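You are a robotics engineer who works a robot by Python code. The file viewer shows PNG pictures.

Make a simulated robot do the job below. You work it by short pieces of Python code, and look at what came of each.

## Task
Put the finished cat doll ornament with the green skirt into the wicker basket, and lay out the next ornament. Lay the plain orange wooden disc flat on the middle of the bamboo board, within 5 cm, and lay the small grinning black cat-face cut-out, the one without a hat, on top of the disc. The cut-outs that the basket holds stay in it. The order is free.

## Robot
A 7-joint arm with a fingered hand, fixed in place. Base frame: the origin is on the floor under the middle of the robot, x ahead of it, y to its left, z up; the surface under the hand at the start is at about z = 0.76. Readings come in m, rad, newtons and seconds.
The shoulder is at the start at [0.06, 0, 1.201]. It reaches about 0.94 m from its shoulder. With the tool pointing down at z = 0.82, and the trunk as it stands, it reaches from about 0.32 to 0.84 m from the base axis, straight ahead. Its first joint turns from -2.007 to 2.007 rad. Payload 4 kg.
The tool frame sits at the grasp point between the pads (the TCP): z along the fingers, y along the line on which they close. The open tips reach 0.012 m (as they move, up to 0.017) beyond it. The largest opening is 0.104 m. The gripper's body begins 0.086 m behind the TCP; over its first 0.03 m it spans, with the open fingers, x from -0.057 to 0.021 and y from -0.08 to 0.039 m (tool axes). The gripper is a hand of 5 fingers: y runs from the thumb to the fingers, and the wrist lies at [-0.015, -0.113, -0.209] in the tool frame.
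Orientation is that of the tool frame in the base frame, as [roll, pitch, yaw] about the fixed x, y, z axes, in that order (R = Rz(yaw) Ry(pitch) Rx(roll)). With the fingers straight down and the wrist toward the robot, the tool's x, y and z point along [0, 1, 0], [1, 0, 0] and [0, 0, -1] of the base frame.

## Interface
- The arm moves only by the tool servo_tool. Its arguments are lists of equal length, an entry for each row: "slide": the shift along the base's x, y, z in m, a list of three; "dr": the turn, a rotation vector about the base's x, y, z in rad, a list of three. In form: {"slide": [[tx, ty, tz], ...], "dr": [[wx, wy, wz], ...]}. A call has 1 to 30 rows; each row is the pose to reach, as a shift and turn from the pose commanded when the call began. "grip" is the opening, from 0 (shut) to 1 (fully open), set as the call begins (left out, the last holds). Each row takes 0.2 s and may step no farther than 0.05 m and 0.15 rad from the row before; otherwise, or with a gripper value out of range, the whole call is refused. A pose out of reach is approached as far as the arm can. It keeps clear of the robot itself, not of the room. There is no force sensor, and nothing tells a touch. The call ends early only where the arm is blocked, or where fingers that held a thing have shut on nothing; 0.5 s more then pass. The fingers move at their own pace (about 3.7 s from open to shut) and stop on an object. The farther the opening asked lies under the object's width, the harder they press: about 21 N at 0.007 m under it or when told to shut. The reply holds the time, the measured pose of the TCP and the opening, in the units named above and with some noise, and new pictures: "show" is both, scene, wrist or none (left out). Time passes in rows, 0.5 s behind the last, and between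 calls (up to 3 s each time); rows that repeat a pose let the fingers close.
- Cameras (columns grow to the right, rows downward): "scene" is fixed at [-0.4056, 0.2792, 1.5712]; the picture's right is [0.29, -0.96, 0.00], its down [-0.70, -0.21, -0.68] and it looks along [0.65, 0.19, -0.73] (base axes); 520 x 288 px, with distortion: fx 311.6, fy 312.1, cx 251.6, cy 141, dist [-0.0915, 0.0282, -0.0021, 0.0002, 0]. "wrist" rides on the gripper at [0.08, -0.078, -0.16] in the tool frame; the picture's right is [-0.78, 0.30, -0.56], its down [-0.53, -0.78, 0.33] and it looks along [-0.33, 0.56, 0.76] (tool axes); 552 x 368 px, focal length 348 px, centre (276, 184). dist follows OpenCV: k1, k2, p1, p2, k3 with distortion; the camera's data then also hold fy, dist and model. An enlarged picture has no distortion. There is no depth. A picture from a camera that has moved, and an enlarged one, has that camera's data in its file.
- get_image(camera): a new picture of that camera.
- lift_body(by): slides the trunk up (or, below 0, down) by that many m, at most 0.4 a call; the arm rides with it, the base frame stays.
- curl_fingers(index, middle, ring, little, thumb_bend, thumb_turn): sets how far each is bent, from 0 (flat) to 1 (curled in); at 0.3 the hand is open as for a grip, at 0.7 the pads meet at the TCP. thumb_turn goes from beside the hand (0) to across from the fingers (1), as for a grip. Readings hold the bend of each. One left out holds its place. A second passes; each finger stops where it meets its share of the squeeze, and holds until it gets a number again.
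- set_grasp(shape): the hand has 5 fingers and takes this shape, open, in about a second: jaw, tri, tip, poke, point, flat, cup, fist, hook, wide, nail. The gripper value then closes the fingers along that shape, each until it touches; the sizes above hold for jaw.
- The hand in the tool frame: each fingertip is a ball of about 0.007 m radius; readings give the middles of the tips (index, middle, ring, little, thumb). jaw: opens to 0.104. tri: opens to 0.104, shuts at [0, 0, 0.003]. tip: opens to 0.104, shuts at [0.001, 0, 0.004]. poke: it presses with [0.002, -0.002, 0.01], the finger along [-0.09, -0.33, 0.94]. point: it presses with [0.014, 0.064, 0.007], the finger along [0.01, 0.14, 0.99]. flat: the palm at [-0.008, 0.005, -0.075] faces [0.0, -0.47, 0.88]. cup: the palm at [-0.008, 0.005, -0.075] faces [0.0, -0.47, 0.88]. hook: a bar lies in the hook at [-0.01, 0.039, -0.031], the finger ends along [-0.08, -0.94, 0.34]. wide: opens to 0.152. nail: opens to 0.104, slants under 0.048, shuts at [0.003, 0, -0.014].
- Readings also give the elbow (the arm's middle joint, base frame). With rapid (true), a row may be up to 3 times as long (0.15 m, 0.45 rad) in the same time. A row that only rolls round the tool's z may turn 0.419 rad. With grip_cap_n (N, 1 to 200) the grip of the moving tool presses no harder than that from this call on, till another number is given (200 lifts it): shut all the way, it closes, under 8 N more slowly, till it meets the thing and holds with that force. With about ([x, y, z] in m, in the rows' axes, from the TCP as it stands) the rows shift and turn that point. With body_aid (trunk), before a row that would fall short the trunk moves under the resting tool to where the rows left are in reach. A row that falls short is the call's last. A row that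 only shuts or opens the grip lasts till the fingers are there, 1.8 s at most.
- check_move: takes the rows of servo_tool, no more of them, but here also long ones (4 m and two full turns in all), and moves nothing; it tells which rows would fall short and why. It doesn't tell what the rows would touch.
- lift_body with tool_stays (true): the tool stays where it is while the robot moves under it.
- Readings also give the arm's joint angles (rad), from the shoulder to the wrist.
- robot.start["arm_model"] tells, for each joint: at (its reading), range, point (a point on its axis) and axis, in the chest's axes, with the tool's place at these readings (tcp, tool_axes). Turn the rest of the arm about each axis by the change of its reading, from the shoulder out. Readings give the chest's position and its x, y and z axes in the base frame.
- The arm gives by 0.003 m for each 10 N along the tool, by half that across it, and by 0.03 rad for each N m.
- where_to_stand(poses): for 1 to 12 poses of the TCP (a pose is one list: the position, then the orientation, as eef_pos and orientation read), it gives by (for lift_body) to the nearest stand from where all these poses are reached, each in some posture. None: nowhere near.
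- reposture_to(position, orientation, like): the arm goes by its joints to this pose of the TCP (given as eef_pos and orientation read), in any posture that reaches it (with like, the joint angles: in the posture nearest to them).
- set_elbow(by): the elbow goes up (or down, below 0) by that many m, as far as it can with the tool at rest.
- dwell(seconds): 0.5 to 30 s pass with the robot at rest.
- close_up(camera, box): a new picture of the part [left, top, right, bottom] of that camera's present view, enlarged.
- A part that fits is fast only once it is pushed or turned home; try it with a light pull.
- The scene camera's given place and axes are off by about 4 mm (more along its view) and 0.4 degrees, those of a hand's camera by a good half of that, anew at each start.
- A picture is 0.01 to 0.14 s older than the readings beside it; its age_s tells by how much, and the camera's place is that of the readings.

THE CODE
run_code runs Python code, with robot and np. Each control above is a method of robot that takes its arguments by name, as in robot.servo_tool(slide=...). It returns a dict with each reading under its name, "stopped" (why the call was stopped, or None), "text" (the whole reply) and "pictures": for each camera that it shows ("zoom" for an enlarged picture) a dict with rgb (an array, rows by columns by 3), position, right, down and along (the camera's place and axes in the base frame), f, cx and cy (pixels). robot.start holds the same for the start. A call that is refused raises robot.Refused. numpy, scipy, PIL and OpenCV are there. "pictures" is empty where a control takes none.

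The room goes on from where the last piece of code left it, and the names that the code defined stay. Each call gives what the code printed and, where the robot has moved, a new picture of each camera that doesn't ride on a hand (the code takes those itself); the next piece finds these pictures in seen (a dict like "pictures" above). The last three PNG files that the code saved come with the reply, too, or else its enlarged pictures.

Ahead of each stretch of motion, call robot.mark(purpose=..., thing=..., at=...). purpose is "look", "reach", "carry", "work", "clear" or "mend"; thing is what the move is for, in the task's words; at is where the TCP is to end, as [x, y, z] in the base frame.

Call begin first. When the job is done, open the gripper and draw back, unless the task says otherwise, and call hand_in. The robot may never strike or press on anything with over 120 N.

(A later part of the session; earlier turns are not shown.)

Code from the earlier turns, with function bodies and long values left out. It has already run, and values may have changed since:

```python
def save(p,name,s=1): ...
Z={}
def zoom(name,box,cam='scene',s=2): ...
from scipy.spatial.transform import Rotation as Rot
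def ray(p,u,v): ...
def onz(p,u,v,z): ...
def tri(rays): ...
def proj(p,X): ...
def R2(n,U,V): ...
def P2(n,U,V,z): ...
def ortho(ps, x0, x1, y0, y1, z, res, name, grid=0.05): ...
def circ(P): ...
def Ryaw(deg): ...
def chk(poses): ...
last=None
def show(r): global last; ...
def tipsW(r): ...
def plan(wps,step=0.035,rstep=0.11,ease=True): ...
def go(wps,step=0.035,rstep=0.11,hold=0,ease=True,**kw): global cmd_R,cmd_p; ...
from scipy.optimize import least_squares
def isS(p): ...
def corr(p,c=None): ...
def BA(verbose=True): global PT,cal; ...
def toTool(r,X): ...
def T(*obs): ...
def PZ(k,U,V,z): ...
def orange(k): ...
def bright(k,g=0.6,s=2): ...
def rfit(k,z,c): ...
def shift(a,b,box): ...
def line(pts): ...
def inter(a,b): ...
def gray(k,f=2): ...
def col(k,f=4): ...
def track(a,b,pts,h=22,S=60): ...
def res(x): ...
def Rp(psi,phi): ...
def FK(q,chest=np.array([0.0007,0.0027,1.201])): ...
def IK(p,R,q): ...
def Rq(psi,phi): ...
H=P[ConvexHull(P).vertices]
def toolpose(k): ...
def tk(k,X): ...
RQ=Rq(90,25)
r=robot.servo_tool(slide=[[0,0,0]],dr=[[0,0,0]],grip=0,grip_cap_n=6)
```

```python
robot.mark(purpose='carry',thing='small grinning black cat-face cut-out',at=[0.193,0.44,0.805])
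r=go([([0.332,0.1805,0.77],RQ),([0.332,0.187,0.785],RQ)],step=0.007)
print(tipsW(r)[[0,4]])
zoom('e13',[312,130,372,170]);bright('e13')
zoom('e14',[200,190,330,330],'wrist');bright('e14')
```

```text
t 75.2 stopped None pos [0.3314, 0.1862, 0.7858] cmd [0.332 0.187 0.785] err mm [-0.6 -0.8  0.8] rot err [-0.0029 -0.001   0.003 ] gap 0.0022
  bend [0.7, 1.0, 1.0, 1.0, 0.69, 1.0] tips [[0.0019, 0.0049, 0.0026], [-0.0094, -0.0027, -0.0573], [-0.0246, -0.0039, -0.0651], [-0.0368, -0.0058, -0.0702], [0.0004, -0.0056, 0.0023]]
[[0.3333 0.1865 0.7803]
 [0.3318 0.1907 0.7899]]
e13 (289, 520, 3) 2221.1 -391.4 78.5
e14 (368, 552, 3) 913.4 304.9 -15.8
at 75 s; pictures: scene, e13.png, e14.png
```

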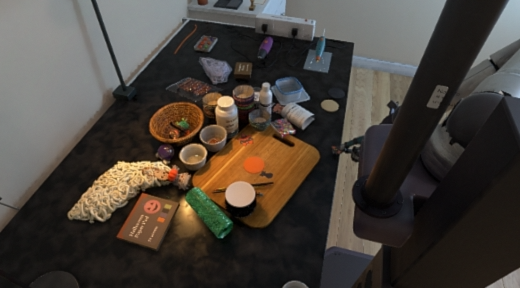

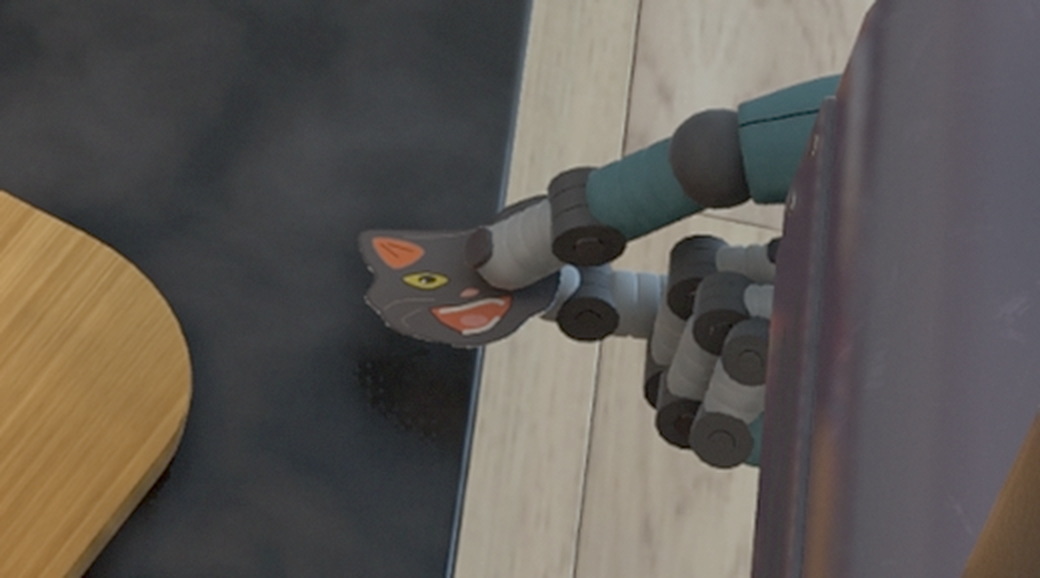

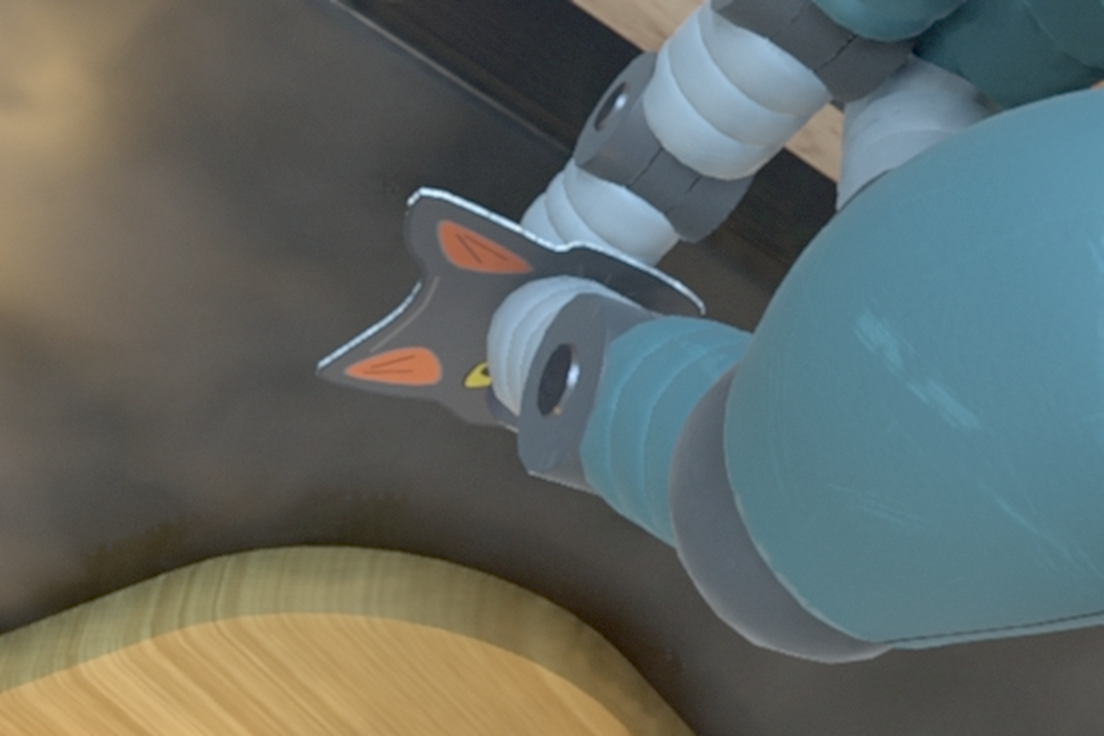

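```python
rl=last
KN={}
for n,(U,V,x) in dict(iDIP=(588,317,.326),mDIP=(692,295,.315),rDIP=(720,328,.299),lDIP=(748,357,.287),mPIP=(670,385,.315),rPIP=(685,425,.299),lPIP=(720,440,.286)).items():
    o,d=ray(corr(Z['e13']),U/2,V/2);X=o+d*(x-o[0])/d[0];KN[n]=toTool(rl,X);print(n,X,KN[n])
# card model from the flat view e1
f1=[(302,275),(349,293),(324,306),(352,322),(395,341),(359,349),(434,350),(288,268)]
CM=np.array([PZ('e1',*q,0.76) for q in f1])
fw=[(370,397),(445,362),(457,405),(452,204),(536,256),(507,386),(433,171),(345,400)]
CW=np.array([PZ('e2',*q,0.761) for q in fw]);CW+=CM[3]-CW[5];CW[:,2]=0.76
cen=PZ('e1',395,341,0.76)+[0.0063,0.002,0]
obs_s=np.array([(372,237),(423,247),(398,268),(425,280),(470,293),(437,312),(511,294),(360,232)])
obs_w=np.array([(346,371),(425,348),(439,382),(441,220),(532,268),(487,373),(418,190),(318,372)])
def cardpose(ks,os_,kw,ow):
    f=lambda x,X:(X-cen)@Rot.from_rotvec(x[3:]).as_matrix().T+x[:3]
    so=least_squares(lambda x:np.nan_to_num(np.r_[(proj(corr(Z[ks]),f(x,CM))*2-os_).ravel(),(proj(corr(Z[kw]),f(x,CW))*2-ow).ravel()/2]),np.r_[last['eef_pos'],-0.3,0,0],x_scale=[.001]*3+[.05]*3);return so.x,so.fun
x,fu=cardpose('e13',obs_s,'e14',obs_w);print(x[:3],np.degrees(x[3:]),fu.round(0))
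Hm=np.c_[H-[0.33333,0.21271],np.zeros(len(H))]
HT=toTool(rl,Hm@Rot.from_rotvec(x[3:]).as_matrix().T+x[:3]);cT=toTool(rl,x[:3]);print(cT,HT)
for phi in (35,40,45,50,55,60):
    R=Rq(90,phi);W=HT@R.T;i=W[:,2].argmin()
    print(phi,'card low',W[i],'cen',R@cT,{n:round((R@v)[2]-0.008,4) for n,v in KN.items()})
print('disc',rfit('sdisc_b',0.7755,np.array([(261,285),(285,213),(360,149),(465,128),(570,153),(640,215),(665,290),(640,365),(570,422),(465,445),(360,424),(290,365)])),rfit('w10',0.7755,np.array([(216,555),(232,490),(275,450),(330,439),(390,460),(425,500),(433,545),(415,605),(370,650),(315,661),(260,643),(228,605)])))
```

```text
iDIP [0.326  0.1709 0.7817] [-0.0055  0.0102 -0.0121]
mDIP [0.315  0.1526 0.8079] [-0.0165 -0.0057 -0.0398]
rDIP [0.299  0.1473 0.8162] [-0.0325 -0.011  -0.048 ]
lDIP [0.287  0.1418 0.8218] [-0.0445 -0.0138 -0.0553]
mPIP [0.315  0.1502 0.7768] [-0.0165  0.0234 -0.0287]
rPIP [0.299  0.1469 0.7823] [-0.0325  0.0198 -0.0339]
lPIP [0.286  0.1412 0.7943] [-0.0455  0.0113 -0.0443]
[0.3319 0.2001 0.7826] [-14.4859  -9.4713   0.4734] [ 1. -2. -1. -0. -2. -2.  0. -1. -0. -1. -4. -5. -0.  1. -2. -2.  2. -0.
  3. -1.  2. -1. -1.  0. -0. -1.  5. -3.  0.  1.  3. -0.]
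[ 0.0005 -0.003   0.0139] [[ 0.0232 -0.0039 -0.0014]
 [ 0.0108 -0.0093  0.0385]
 [ 0.008  -0.0089  0.0389]
 [-0.0081 -0.0056  0.0359]
 [-0.0109 -0.0049  0.0344]
 [-0.0165 -0.0031  0.0297]
 [-0.0199 -0.001   0.0217]
 [-0.021   0.0006  0.0141]
 [-0.0204  0.0016  0.0081]
 [-0.0176  0.002   0.0034]
 [-0.0097  0.0023 -0.0054]
 [-0.005   0.0019 -0.0074]
 [ 0.0059  0.0002 -0.0077]
 [ 0.0226 -0.0031 -0.0053]]
35 card low [-0.0081  0.0327 -0.016 ] cen [ 0.0005  0.0131 -0.0055] {'iDIP': np.float64(-0.0094), 'mDIP': np.float64(0.0195), 'rDIP': np.float64(0.0286), 'lDIP': np.float64(0.035), 'mPIP': np.float64(-0.0107), 'rPIP': np.float64(-0.0048), 'lPIP': np.float64(0.0081)}
40 card low [-0.0081  0.0312 -0.0188] cen [ 0.0005  0.0126 -0.0067] {'iDIP': np.float64(-0.008), 'mDIP': np.float64(0.0219), 'rDIP': np.float64(0.0313), 'lDIP': np.float64(0.0381), 'mPIP': np.float64(-0.0075), 'rPIP': np.float64(-0.0014), 'lPIP': np.float64(0.0118)}
45 card low [-0.0081  0.0294 -0.0214] cen [ 0.0005  0.012  -0.0077] {'iDIP': np.float64(-0.0066), 'mDIP': np.float64(0.0241), 'rDIP': np.float64(0.0338), 'lDIP': np.float64(0.0409), 'mPIP': np.float64(-0.0042), 'rPIP': np.float64(0.002), 'lPIP': np.float64(0.0153)}
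50 card low [ 0.008   0.0318 -0.0241] cen [ 0.0005  0.0112 -0.0088] {'iDIP': np.float64(-0.0053), 'mDIP': np.float64(0.0261), 'rDIP': np.float64(0.0359), 'lDIP': np.float64(0.0433), 'mPIP': np.float64(-0.001), 'rPIP': np.float64(0.0053), 'lPIP': np.float64(0.0186)}
55 card low [ 0.008   0.0296 -0.0268] cen [ 0.0005  0.0104 -0.0097] {'iDIP': np.float64(-0.0039), 'mDIP': np.float64(0.0278), 'rDIP': np.float64(0.0377), 'lDIP': np.float64(0.0452), 'mPIP': np.float64(0.0021), 'rPIP': np.float64(0.0084), 'lPIP': np.float64(0.0218)}
60 card low [ 0.008   0.0272 -0.0292] cen [ 0.0005  0.0096 -0.0106] {'iDIP': np.float64(-0.0026), 'mDIP': np.float64(0.0293), 'rDIP': np.float64(0.0391), 'lDIP': np.float64(0.0468), 'mPIP': np.float64(0.0052), 'rPIP': np.float64(0.0115), 'lPIP': np.float64(0.0247)}
disc (array([0.1913, 0.4548, 0.0339]), np.float64(9.474256088726554e-05)) (array([0.1914, 0.455 , 0.0339]), np.float64(0.0002181274676353491))
at 75 s; pictures: none, as the robot has not moved
```

```python
RP=Rq(90,62)
wps=[([0.328,0.205,0.812],Rq(90,29)),([0.27,0.32,0.84],Rq(90,45)),([0.2,0.445,0.835],Rq(90,60)),([0.192,0.4575,0.812],RP)]
chk(wps+[([0.192,0.4575,0.803],RP),([0.192,0.42,0.82],RP)])
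robot.mark(purpose='carry',thing='small grinning black cat-face cut-out',at=[0.192,0.4575,0.804])
r=go(wps,step=0.024,rstep=0.1)
zoom('p1',[228,138,284,180]);bright('p1',0.8)
zoom('p2',[160,180,330,330],'wrist');bright('p2',0.8)
print(r['elbow'])
```

```text
every row is in reach
fingertips at the last pose, as now bent (base frame): [[0.193, 0.416, 0.815], [0.182, 0.394, 0.873], [0.166, 0.392, 0.88], [0.154, 0.39, 0.885], [0.191, 0.426, 0.822]]
t 78.8 stopped None pos [0.1889, 0.4576, 0.8129] cmd [0.192  0.4575 0.812 ] err mm [-3.1  0.1  0.9] rot err [-0.0011 -0.001  -0.002 ] gap 0.0022
  bend [0.7, 1.0, 1.0, 1.0, 0.69, 1.0] tips [[0.0019, 0.0049, 0.0026], [-0.0094, -0.0027, -0.0573], [-0.0246, -0.0039, -0.0651], [-0.0368, -0.0058, -0.0702], [0.0004, -0.0056, 0.0023]]
p1 (289, 520, 3) 2140.6 229.7 20.2
p2 (368, 552, 3) 852.5 352.1 9.8
[0.3355, 0.209, 1.2378]
at 79 s; pictures: scene, p1.png, p2.png
```

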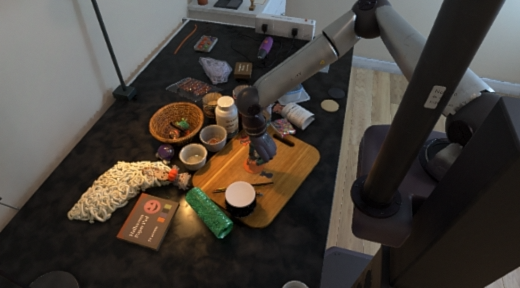

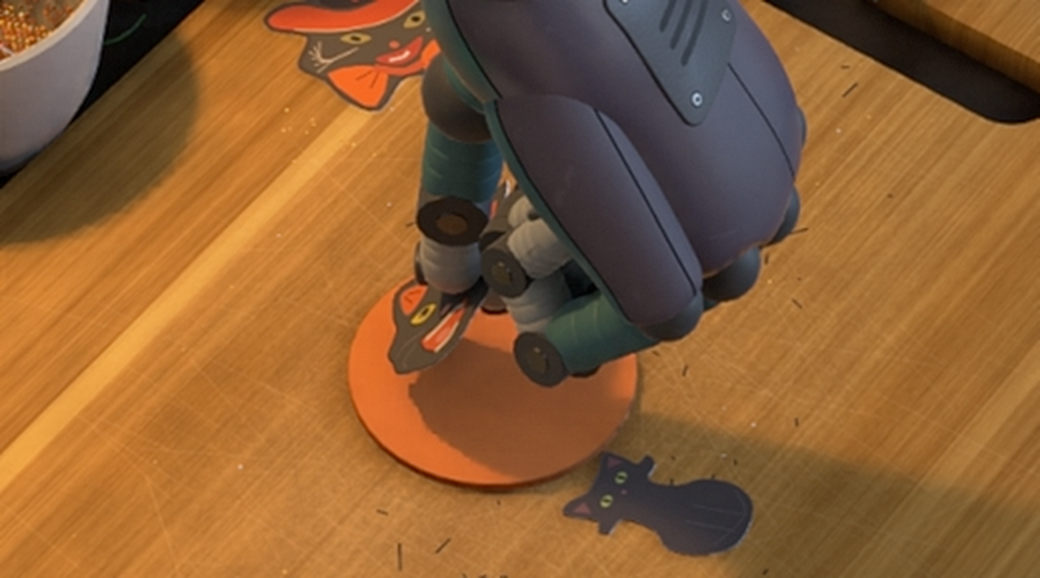

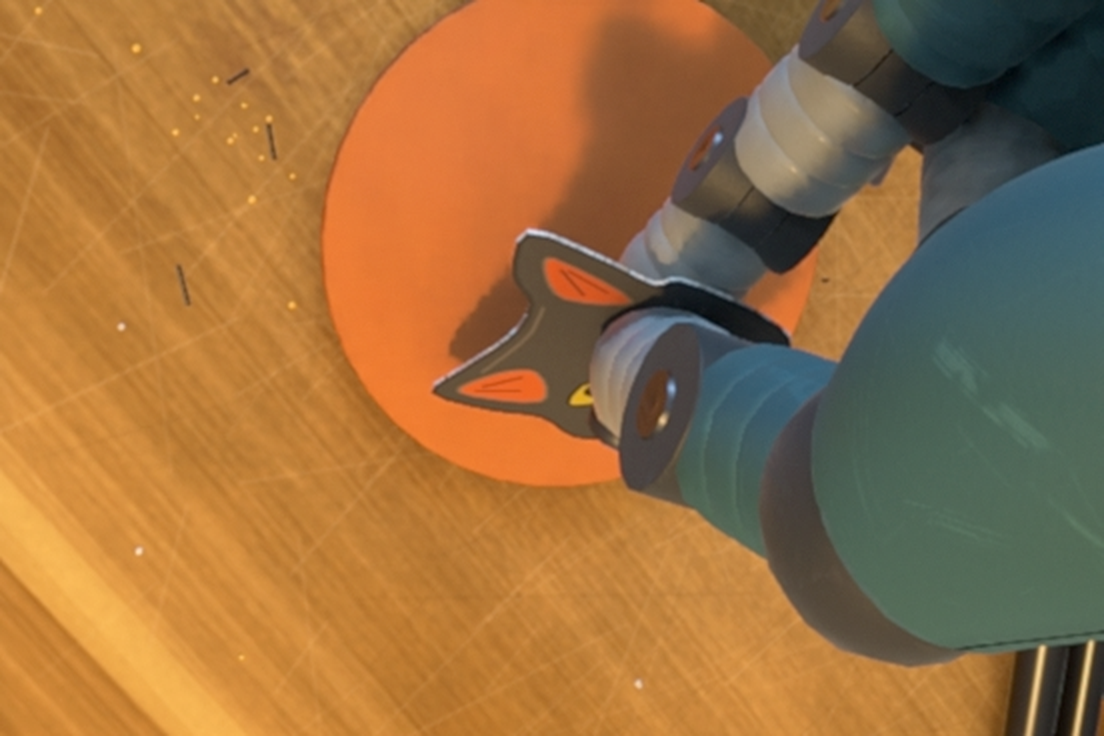

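```python
print(T(('p2',459,389),('p1',402,298)),T(('p2',433,390),('p1',394,297)))
for z in (0.774,0.776): print(rfit('p2',z,np.array([(440,20),(380,78),(338,155),(323,240),(340,335),(400,425),(480,474),(555,486),(610,480),(765,55),(730,17),(808,295)])))
r=go([([0.1935,0.4575,0.8042],RP)],step=0.004)
zoom('p3',[228,138,284,180]);bright('p3',0.8)
zoom('p4',[160,180,330,330],'wrist');bright('p4',0.8)
```

```text
(array([0.1987, 0.4797, 0.7836]), [np.float64(0.0002171109101768914), np.float64(0.00021711091017693394)]) (array([0.2006, 0.482 , 0.7809]), [np.float64(6.506685286590754e-05), np.float64(6.50668528658843e-05)])
(array([0.1923, 0.4552, 0.0343]), np.float64(6.106422684199961e-05))
(array([0.193 , 0.4552, 0.034 ]), np.float64(6.040401862529576e-05))
t 79.9 stopped None pos [0.1911, 0.4585, 0.8051] cmd [0.1935 0.4575 0.8042] err mm [-2.4  1.   0.9] rot err [-0.0011  0.     -0.002 ] gap 0.0022
  bend [0.7, 1.0, 1.0, 1.0, 0.69, 1.0] tips [[0.0019, 0.0049, 0.0026], [-0.0094, -0.0027, -0.0573], [-0.0246, -0.0039, -0.0651], [-0.0368, -0.0058, -0.0702], [0.0004, -0.0056, 0.0023]]
p3 (289, 520, 3) 2140.6 229.7 20.2
p4 (368, 552, 3) 852.5 352.1 9.8
at 80 s; pictures: scene, p3.png, p4.png
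```

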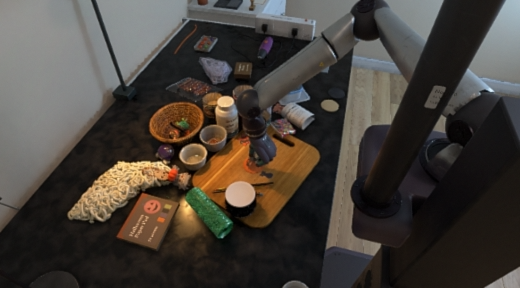

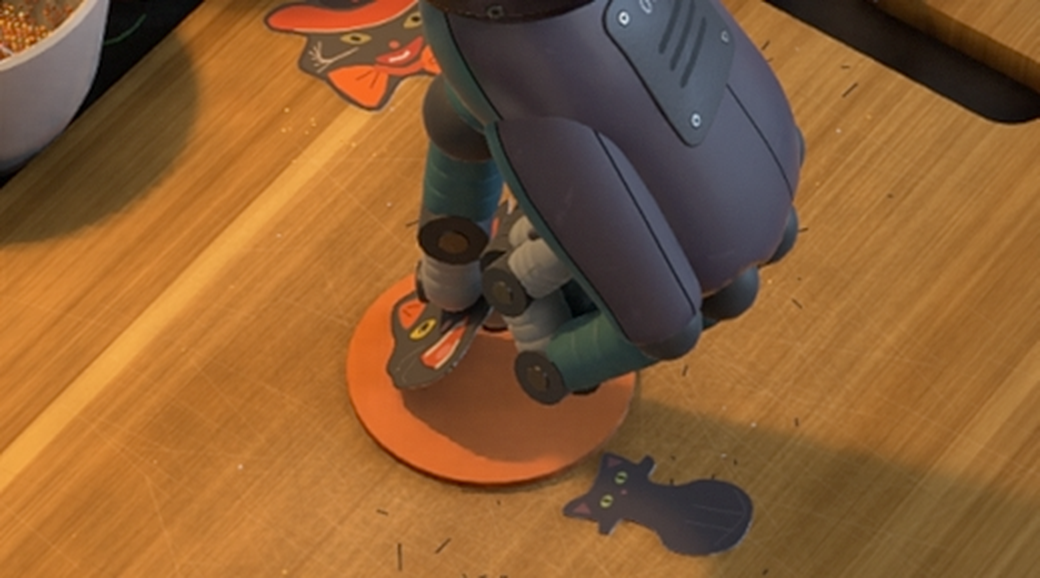

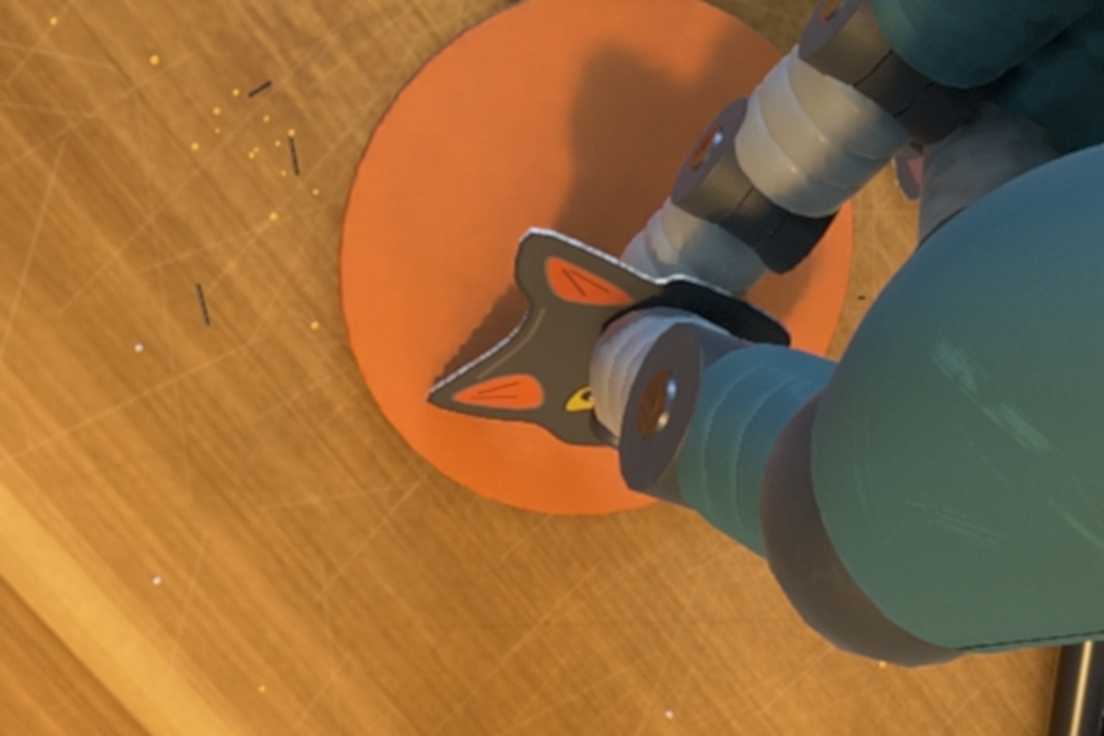

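```python
robot.mark(purpose='clear',thing='small grinning black cat-face cut-out',at=[0.1935,0.44,0.81])
r=go([([0.1935,0.4555,0.8085],RP)],step=0.002,grip=0.22)
print(tipsW(r)[[0,4]])
zoom('p5',[228,138,284,180]);bright('p5',0.8)
zoom('p6',[160,180,330,330],'wrist');bright('p6',0.8)
```

```text
t 82.4 stopped None pos [0.1939, 0.4551, 0.8085] cmd [0.1935 0.4555 0.8085] err mm [ 0.4 -0.4  0. ] rot err [ 0.0019 -0.001   0.001 ] gap 0.0195
  bend [0.6, 0.93, 0.95, 0.96, 0.62, 1.0] tips [[0.0002, 0.0188, 0.0054], [-0.0081, -0.0039, -0.0474], [-0.0242, -0.0067, -0.0546], [-0.037, -0.0094, -0.0619], [-0.0002, -0.0193, 0.0026]]
[[0.1941 0.4411 0.7949]
 [0.1937 0.4733 0.8153]]
p5 (289, 520, 3) 2140.6 229.7 20.2
p6 (368, 552, 3) 852.5 352.1 9.8
at 82 s; pictures: scene, p5.png, p6.png
```

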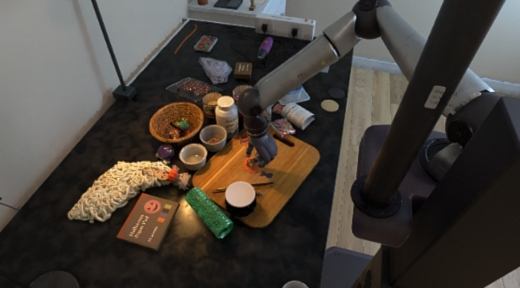

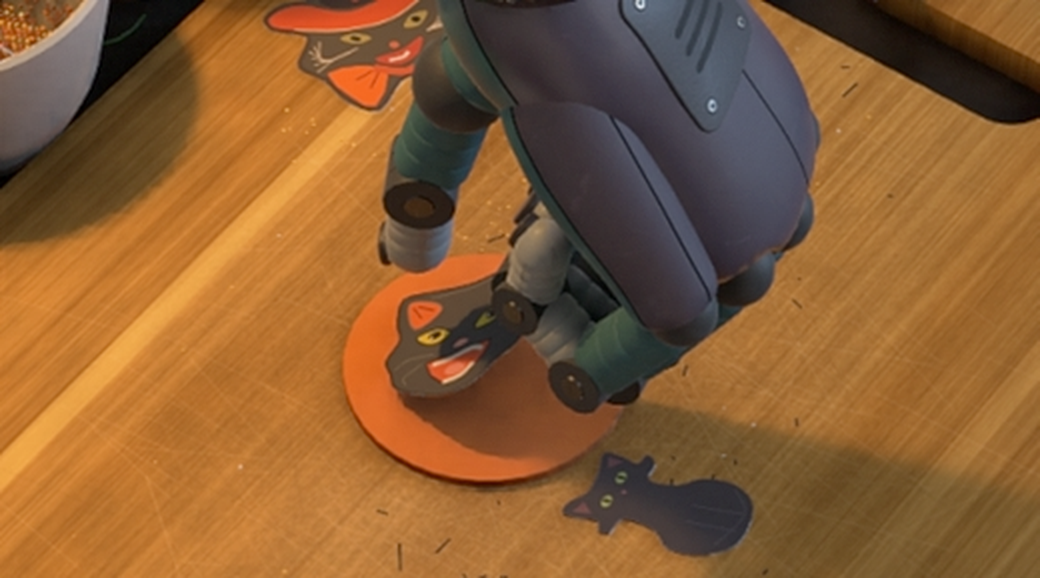

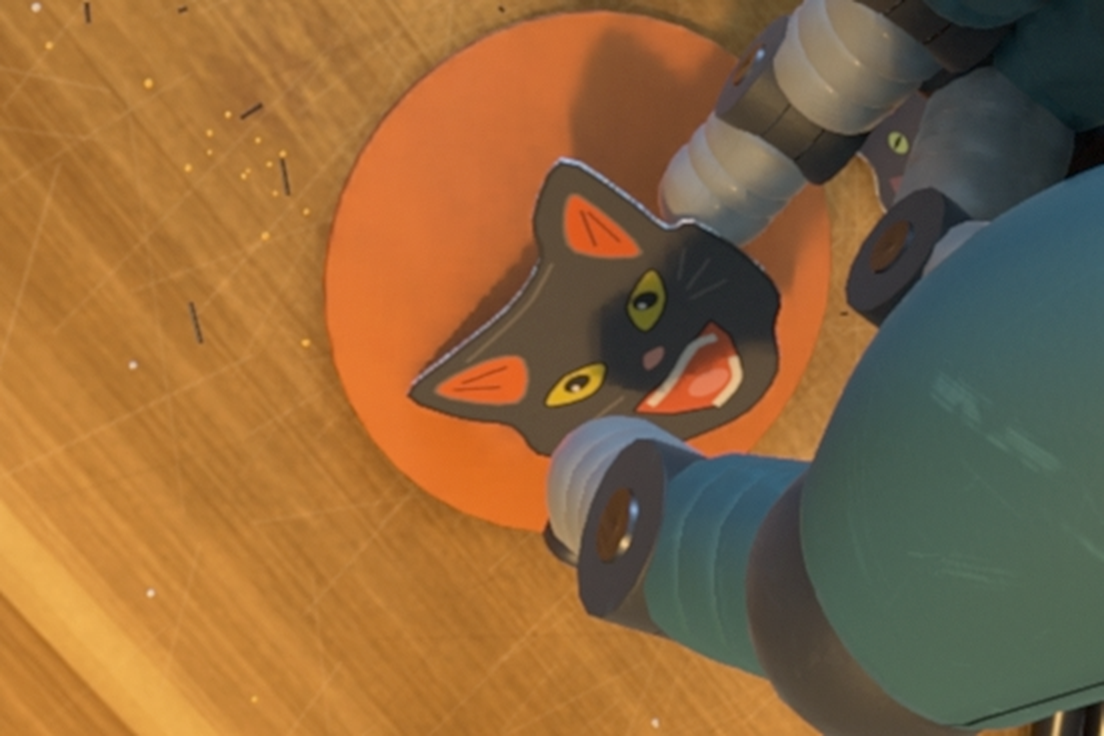

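```python
r=go([([0.1935,0.4495,0.8115],RP),([0.1935,0.438,0.8115],RP)],step=0.006)
zoom('p7',[228,138,284,180]);bright('p7',0.8)
zoom('p8',[140,180,330,360],'wrist');bright('p8',0.8)
```

```text
t 83.9 stopped None pos [0.1924, 0.4372, 0.812] cmd [0.1935 0.438  0.8115] err mm [-1.1 -0.8  0.5] rot err [ 0.0019 -0.001   0.001 ] gap 0.0195
  bend [0.6, 0.93, 0.95, 0.96, 0.62, 1.0] tips [[0.0002, 0.0188, 0.0054], [-0.0081, -0.0039, -0.0474], [-0.0242, -0.0067, -0.0546], [-0.037, -0.0094, -0.0619], [-0.0002, -0.0193, 0.0026]]
p7 (289, 520, 3) 2140.6 229.7 20.2
p8 (368, 552, 3) 710.4 359.8 8.2
at 84 s; pictures: scene, p7.png, p8.png
```

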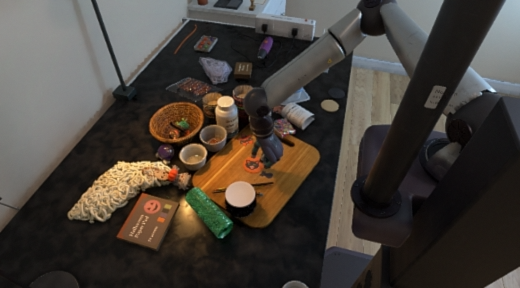

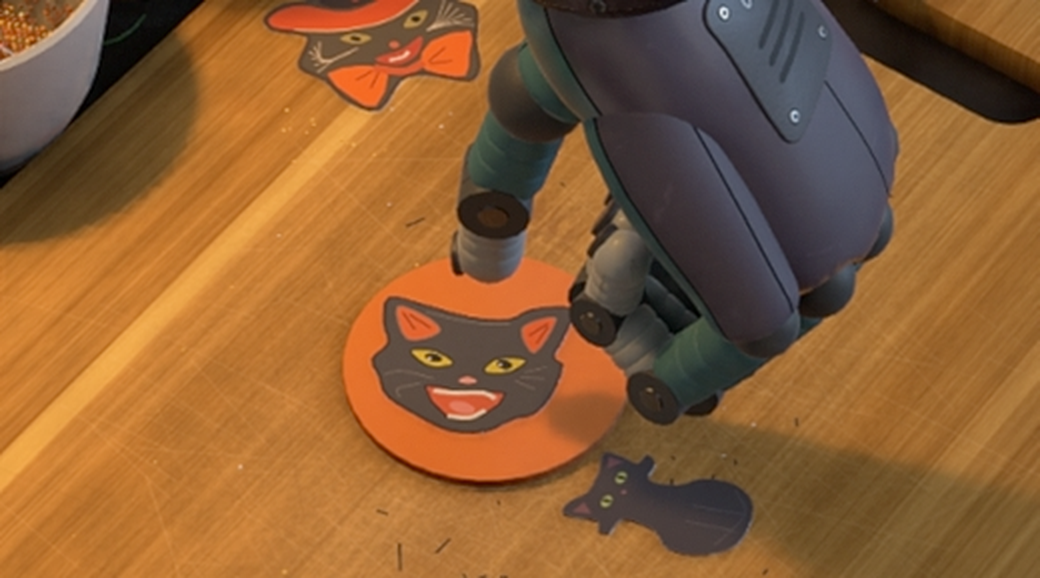

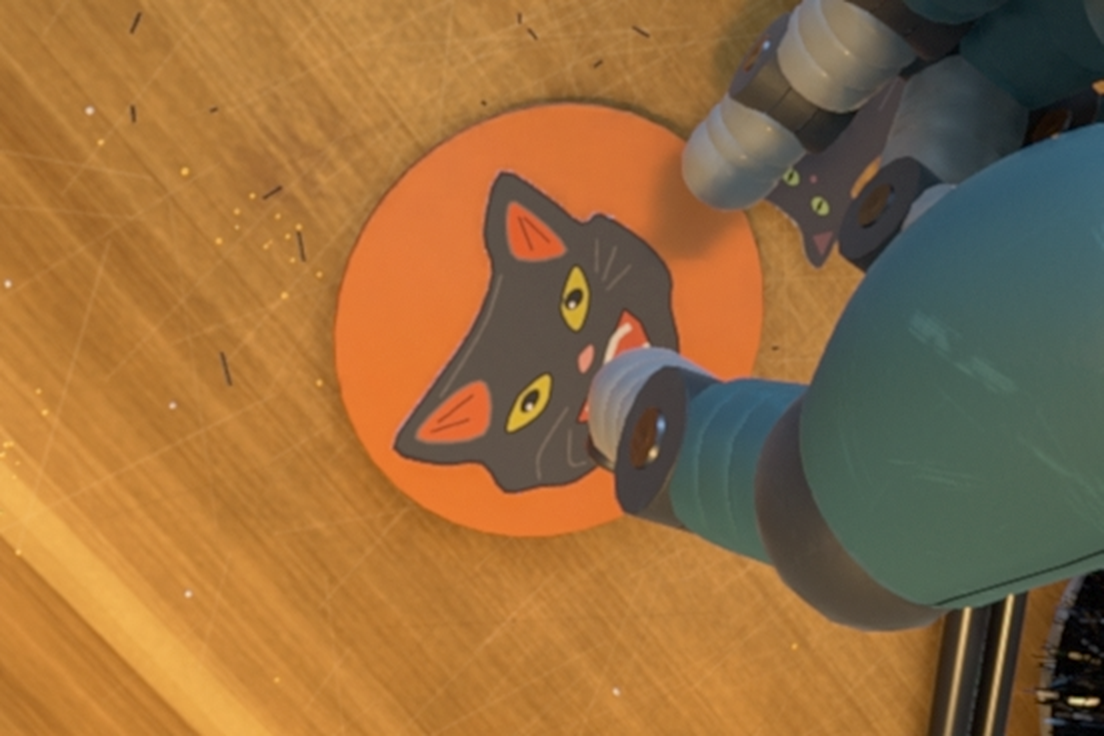

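```python
robot.mark(purpose='clear',thing='small grinning black cat-face cut-out',at=[0.26,0.37,0.97])
r=go([([0.198,0.428,0.86],RP),([0.26,0.37,0.97],RP)],step=0.025,grip=1.0)
zoom('f1',[228,138,284,180]);zoom('f2',[135,90,225,150]);zoom('f3',[140,70,360,250])
c=orange('f1');print('disc',rfit('f1',0.7755,np.array([(343,365),(362,305),(415,266),(485,254),(560,270),(612,315),(632,370),(612,428),(555,468),(480,481),(410,463),(360,420)])))
L=[line([(245,265),(420,108),(480,52)]),line([(720,112),(790,150)]),line([(812,232),(700,373),(600,503)]),line([(320,409),(470,516)])]
print('board middle',np.array([inter(L[i],L[(i+1)%4]) for i in range(4)]).mean(0))
```

```text
t 86.6 stopped None pos [0.2601, 0.3698, 0.9709] cmd [0.26 0.37 0.97] err mm [ 0.1 -0.2  0.9] rot err [0.0019 0.     0.001 ] gap 0.0931
  bend [0.33, 0.93, 0.95, 0.96, 0.35, 0.98] tips [[0.0005, 0.054, 0.0037], [-0.0081, -0.0039, -0.0474], [-0.0242, -0.0067, -0.0546], [-0.037, -0.0094, -0.0619], [-0.0009, -0.0588, 0.0013]]
f1 (289, 520, 3) 2140.6 229.7 20.2
f2 (289, 520, 3) 1480.7 604.2 244.9
f3 (289, 520, 3) 490.7 262.5 113.0
disc (array([0.1914, 0.4562, 0.0339]), np.float64(9.197205997009059e-05))
board middle [0.1894 0.4406]
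at 88 s; pictures: scene, f1.png, f2.png, f3.png
```

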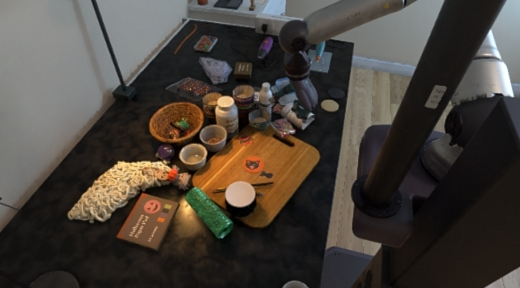

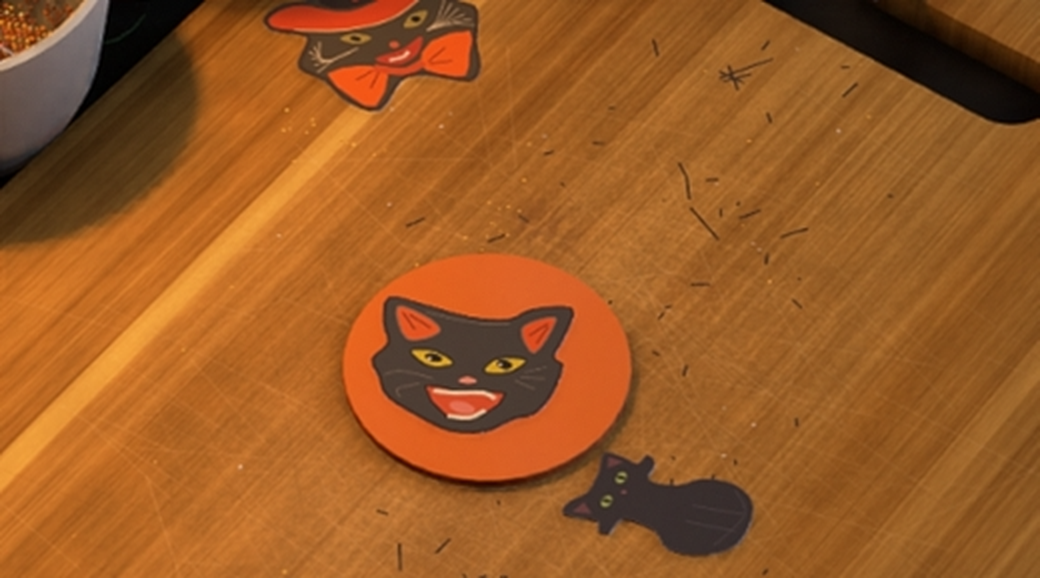

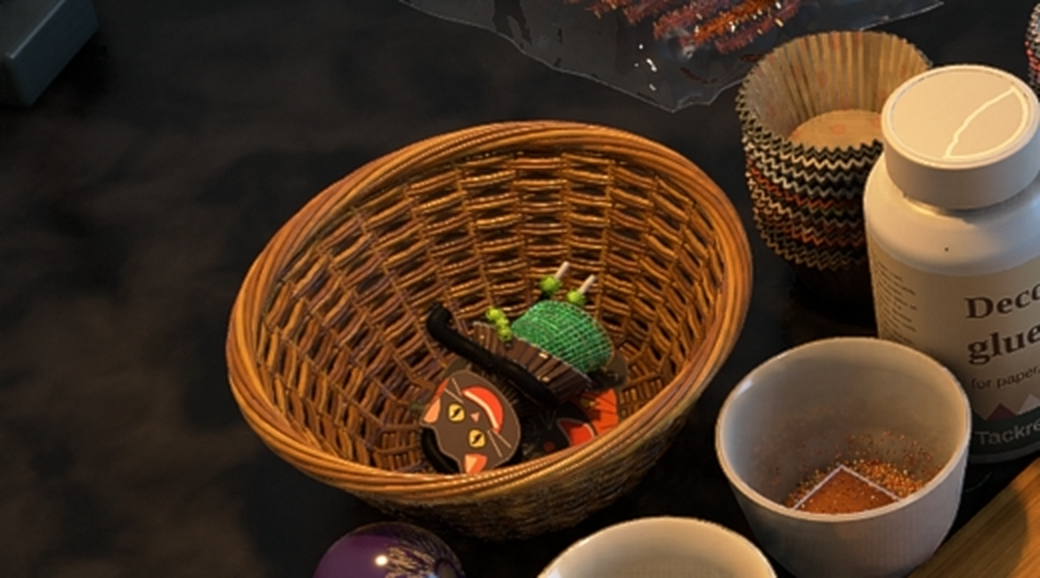

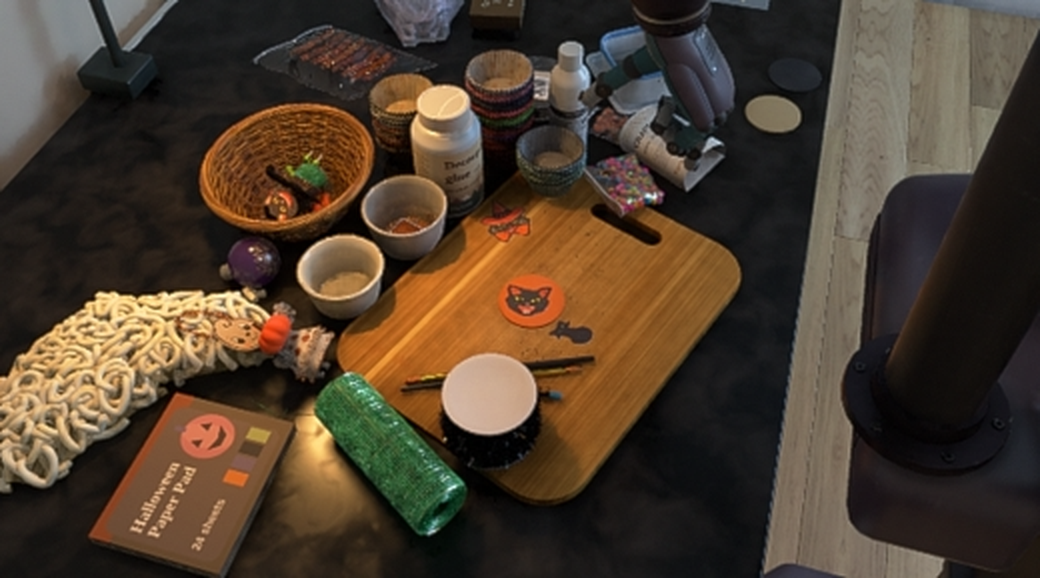

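Request:
hand_in()

```text
Handed in.
```

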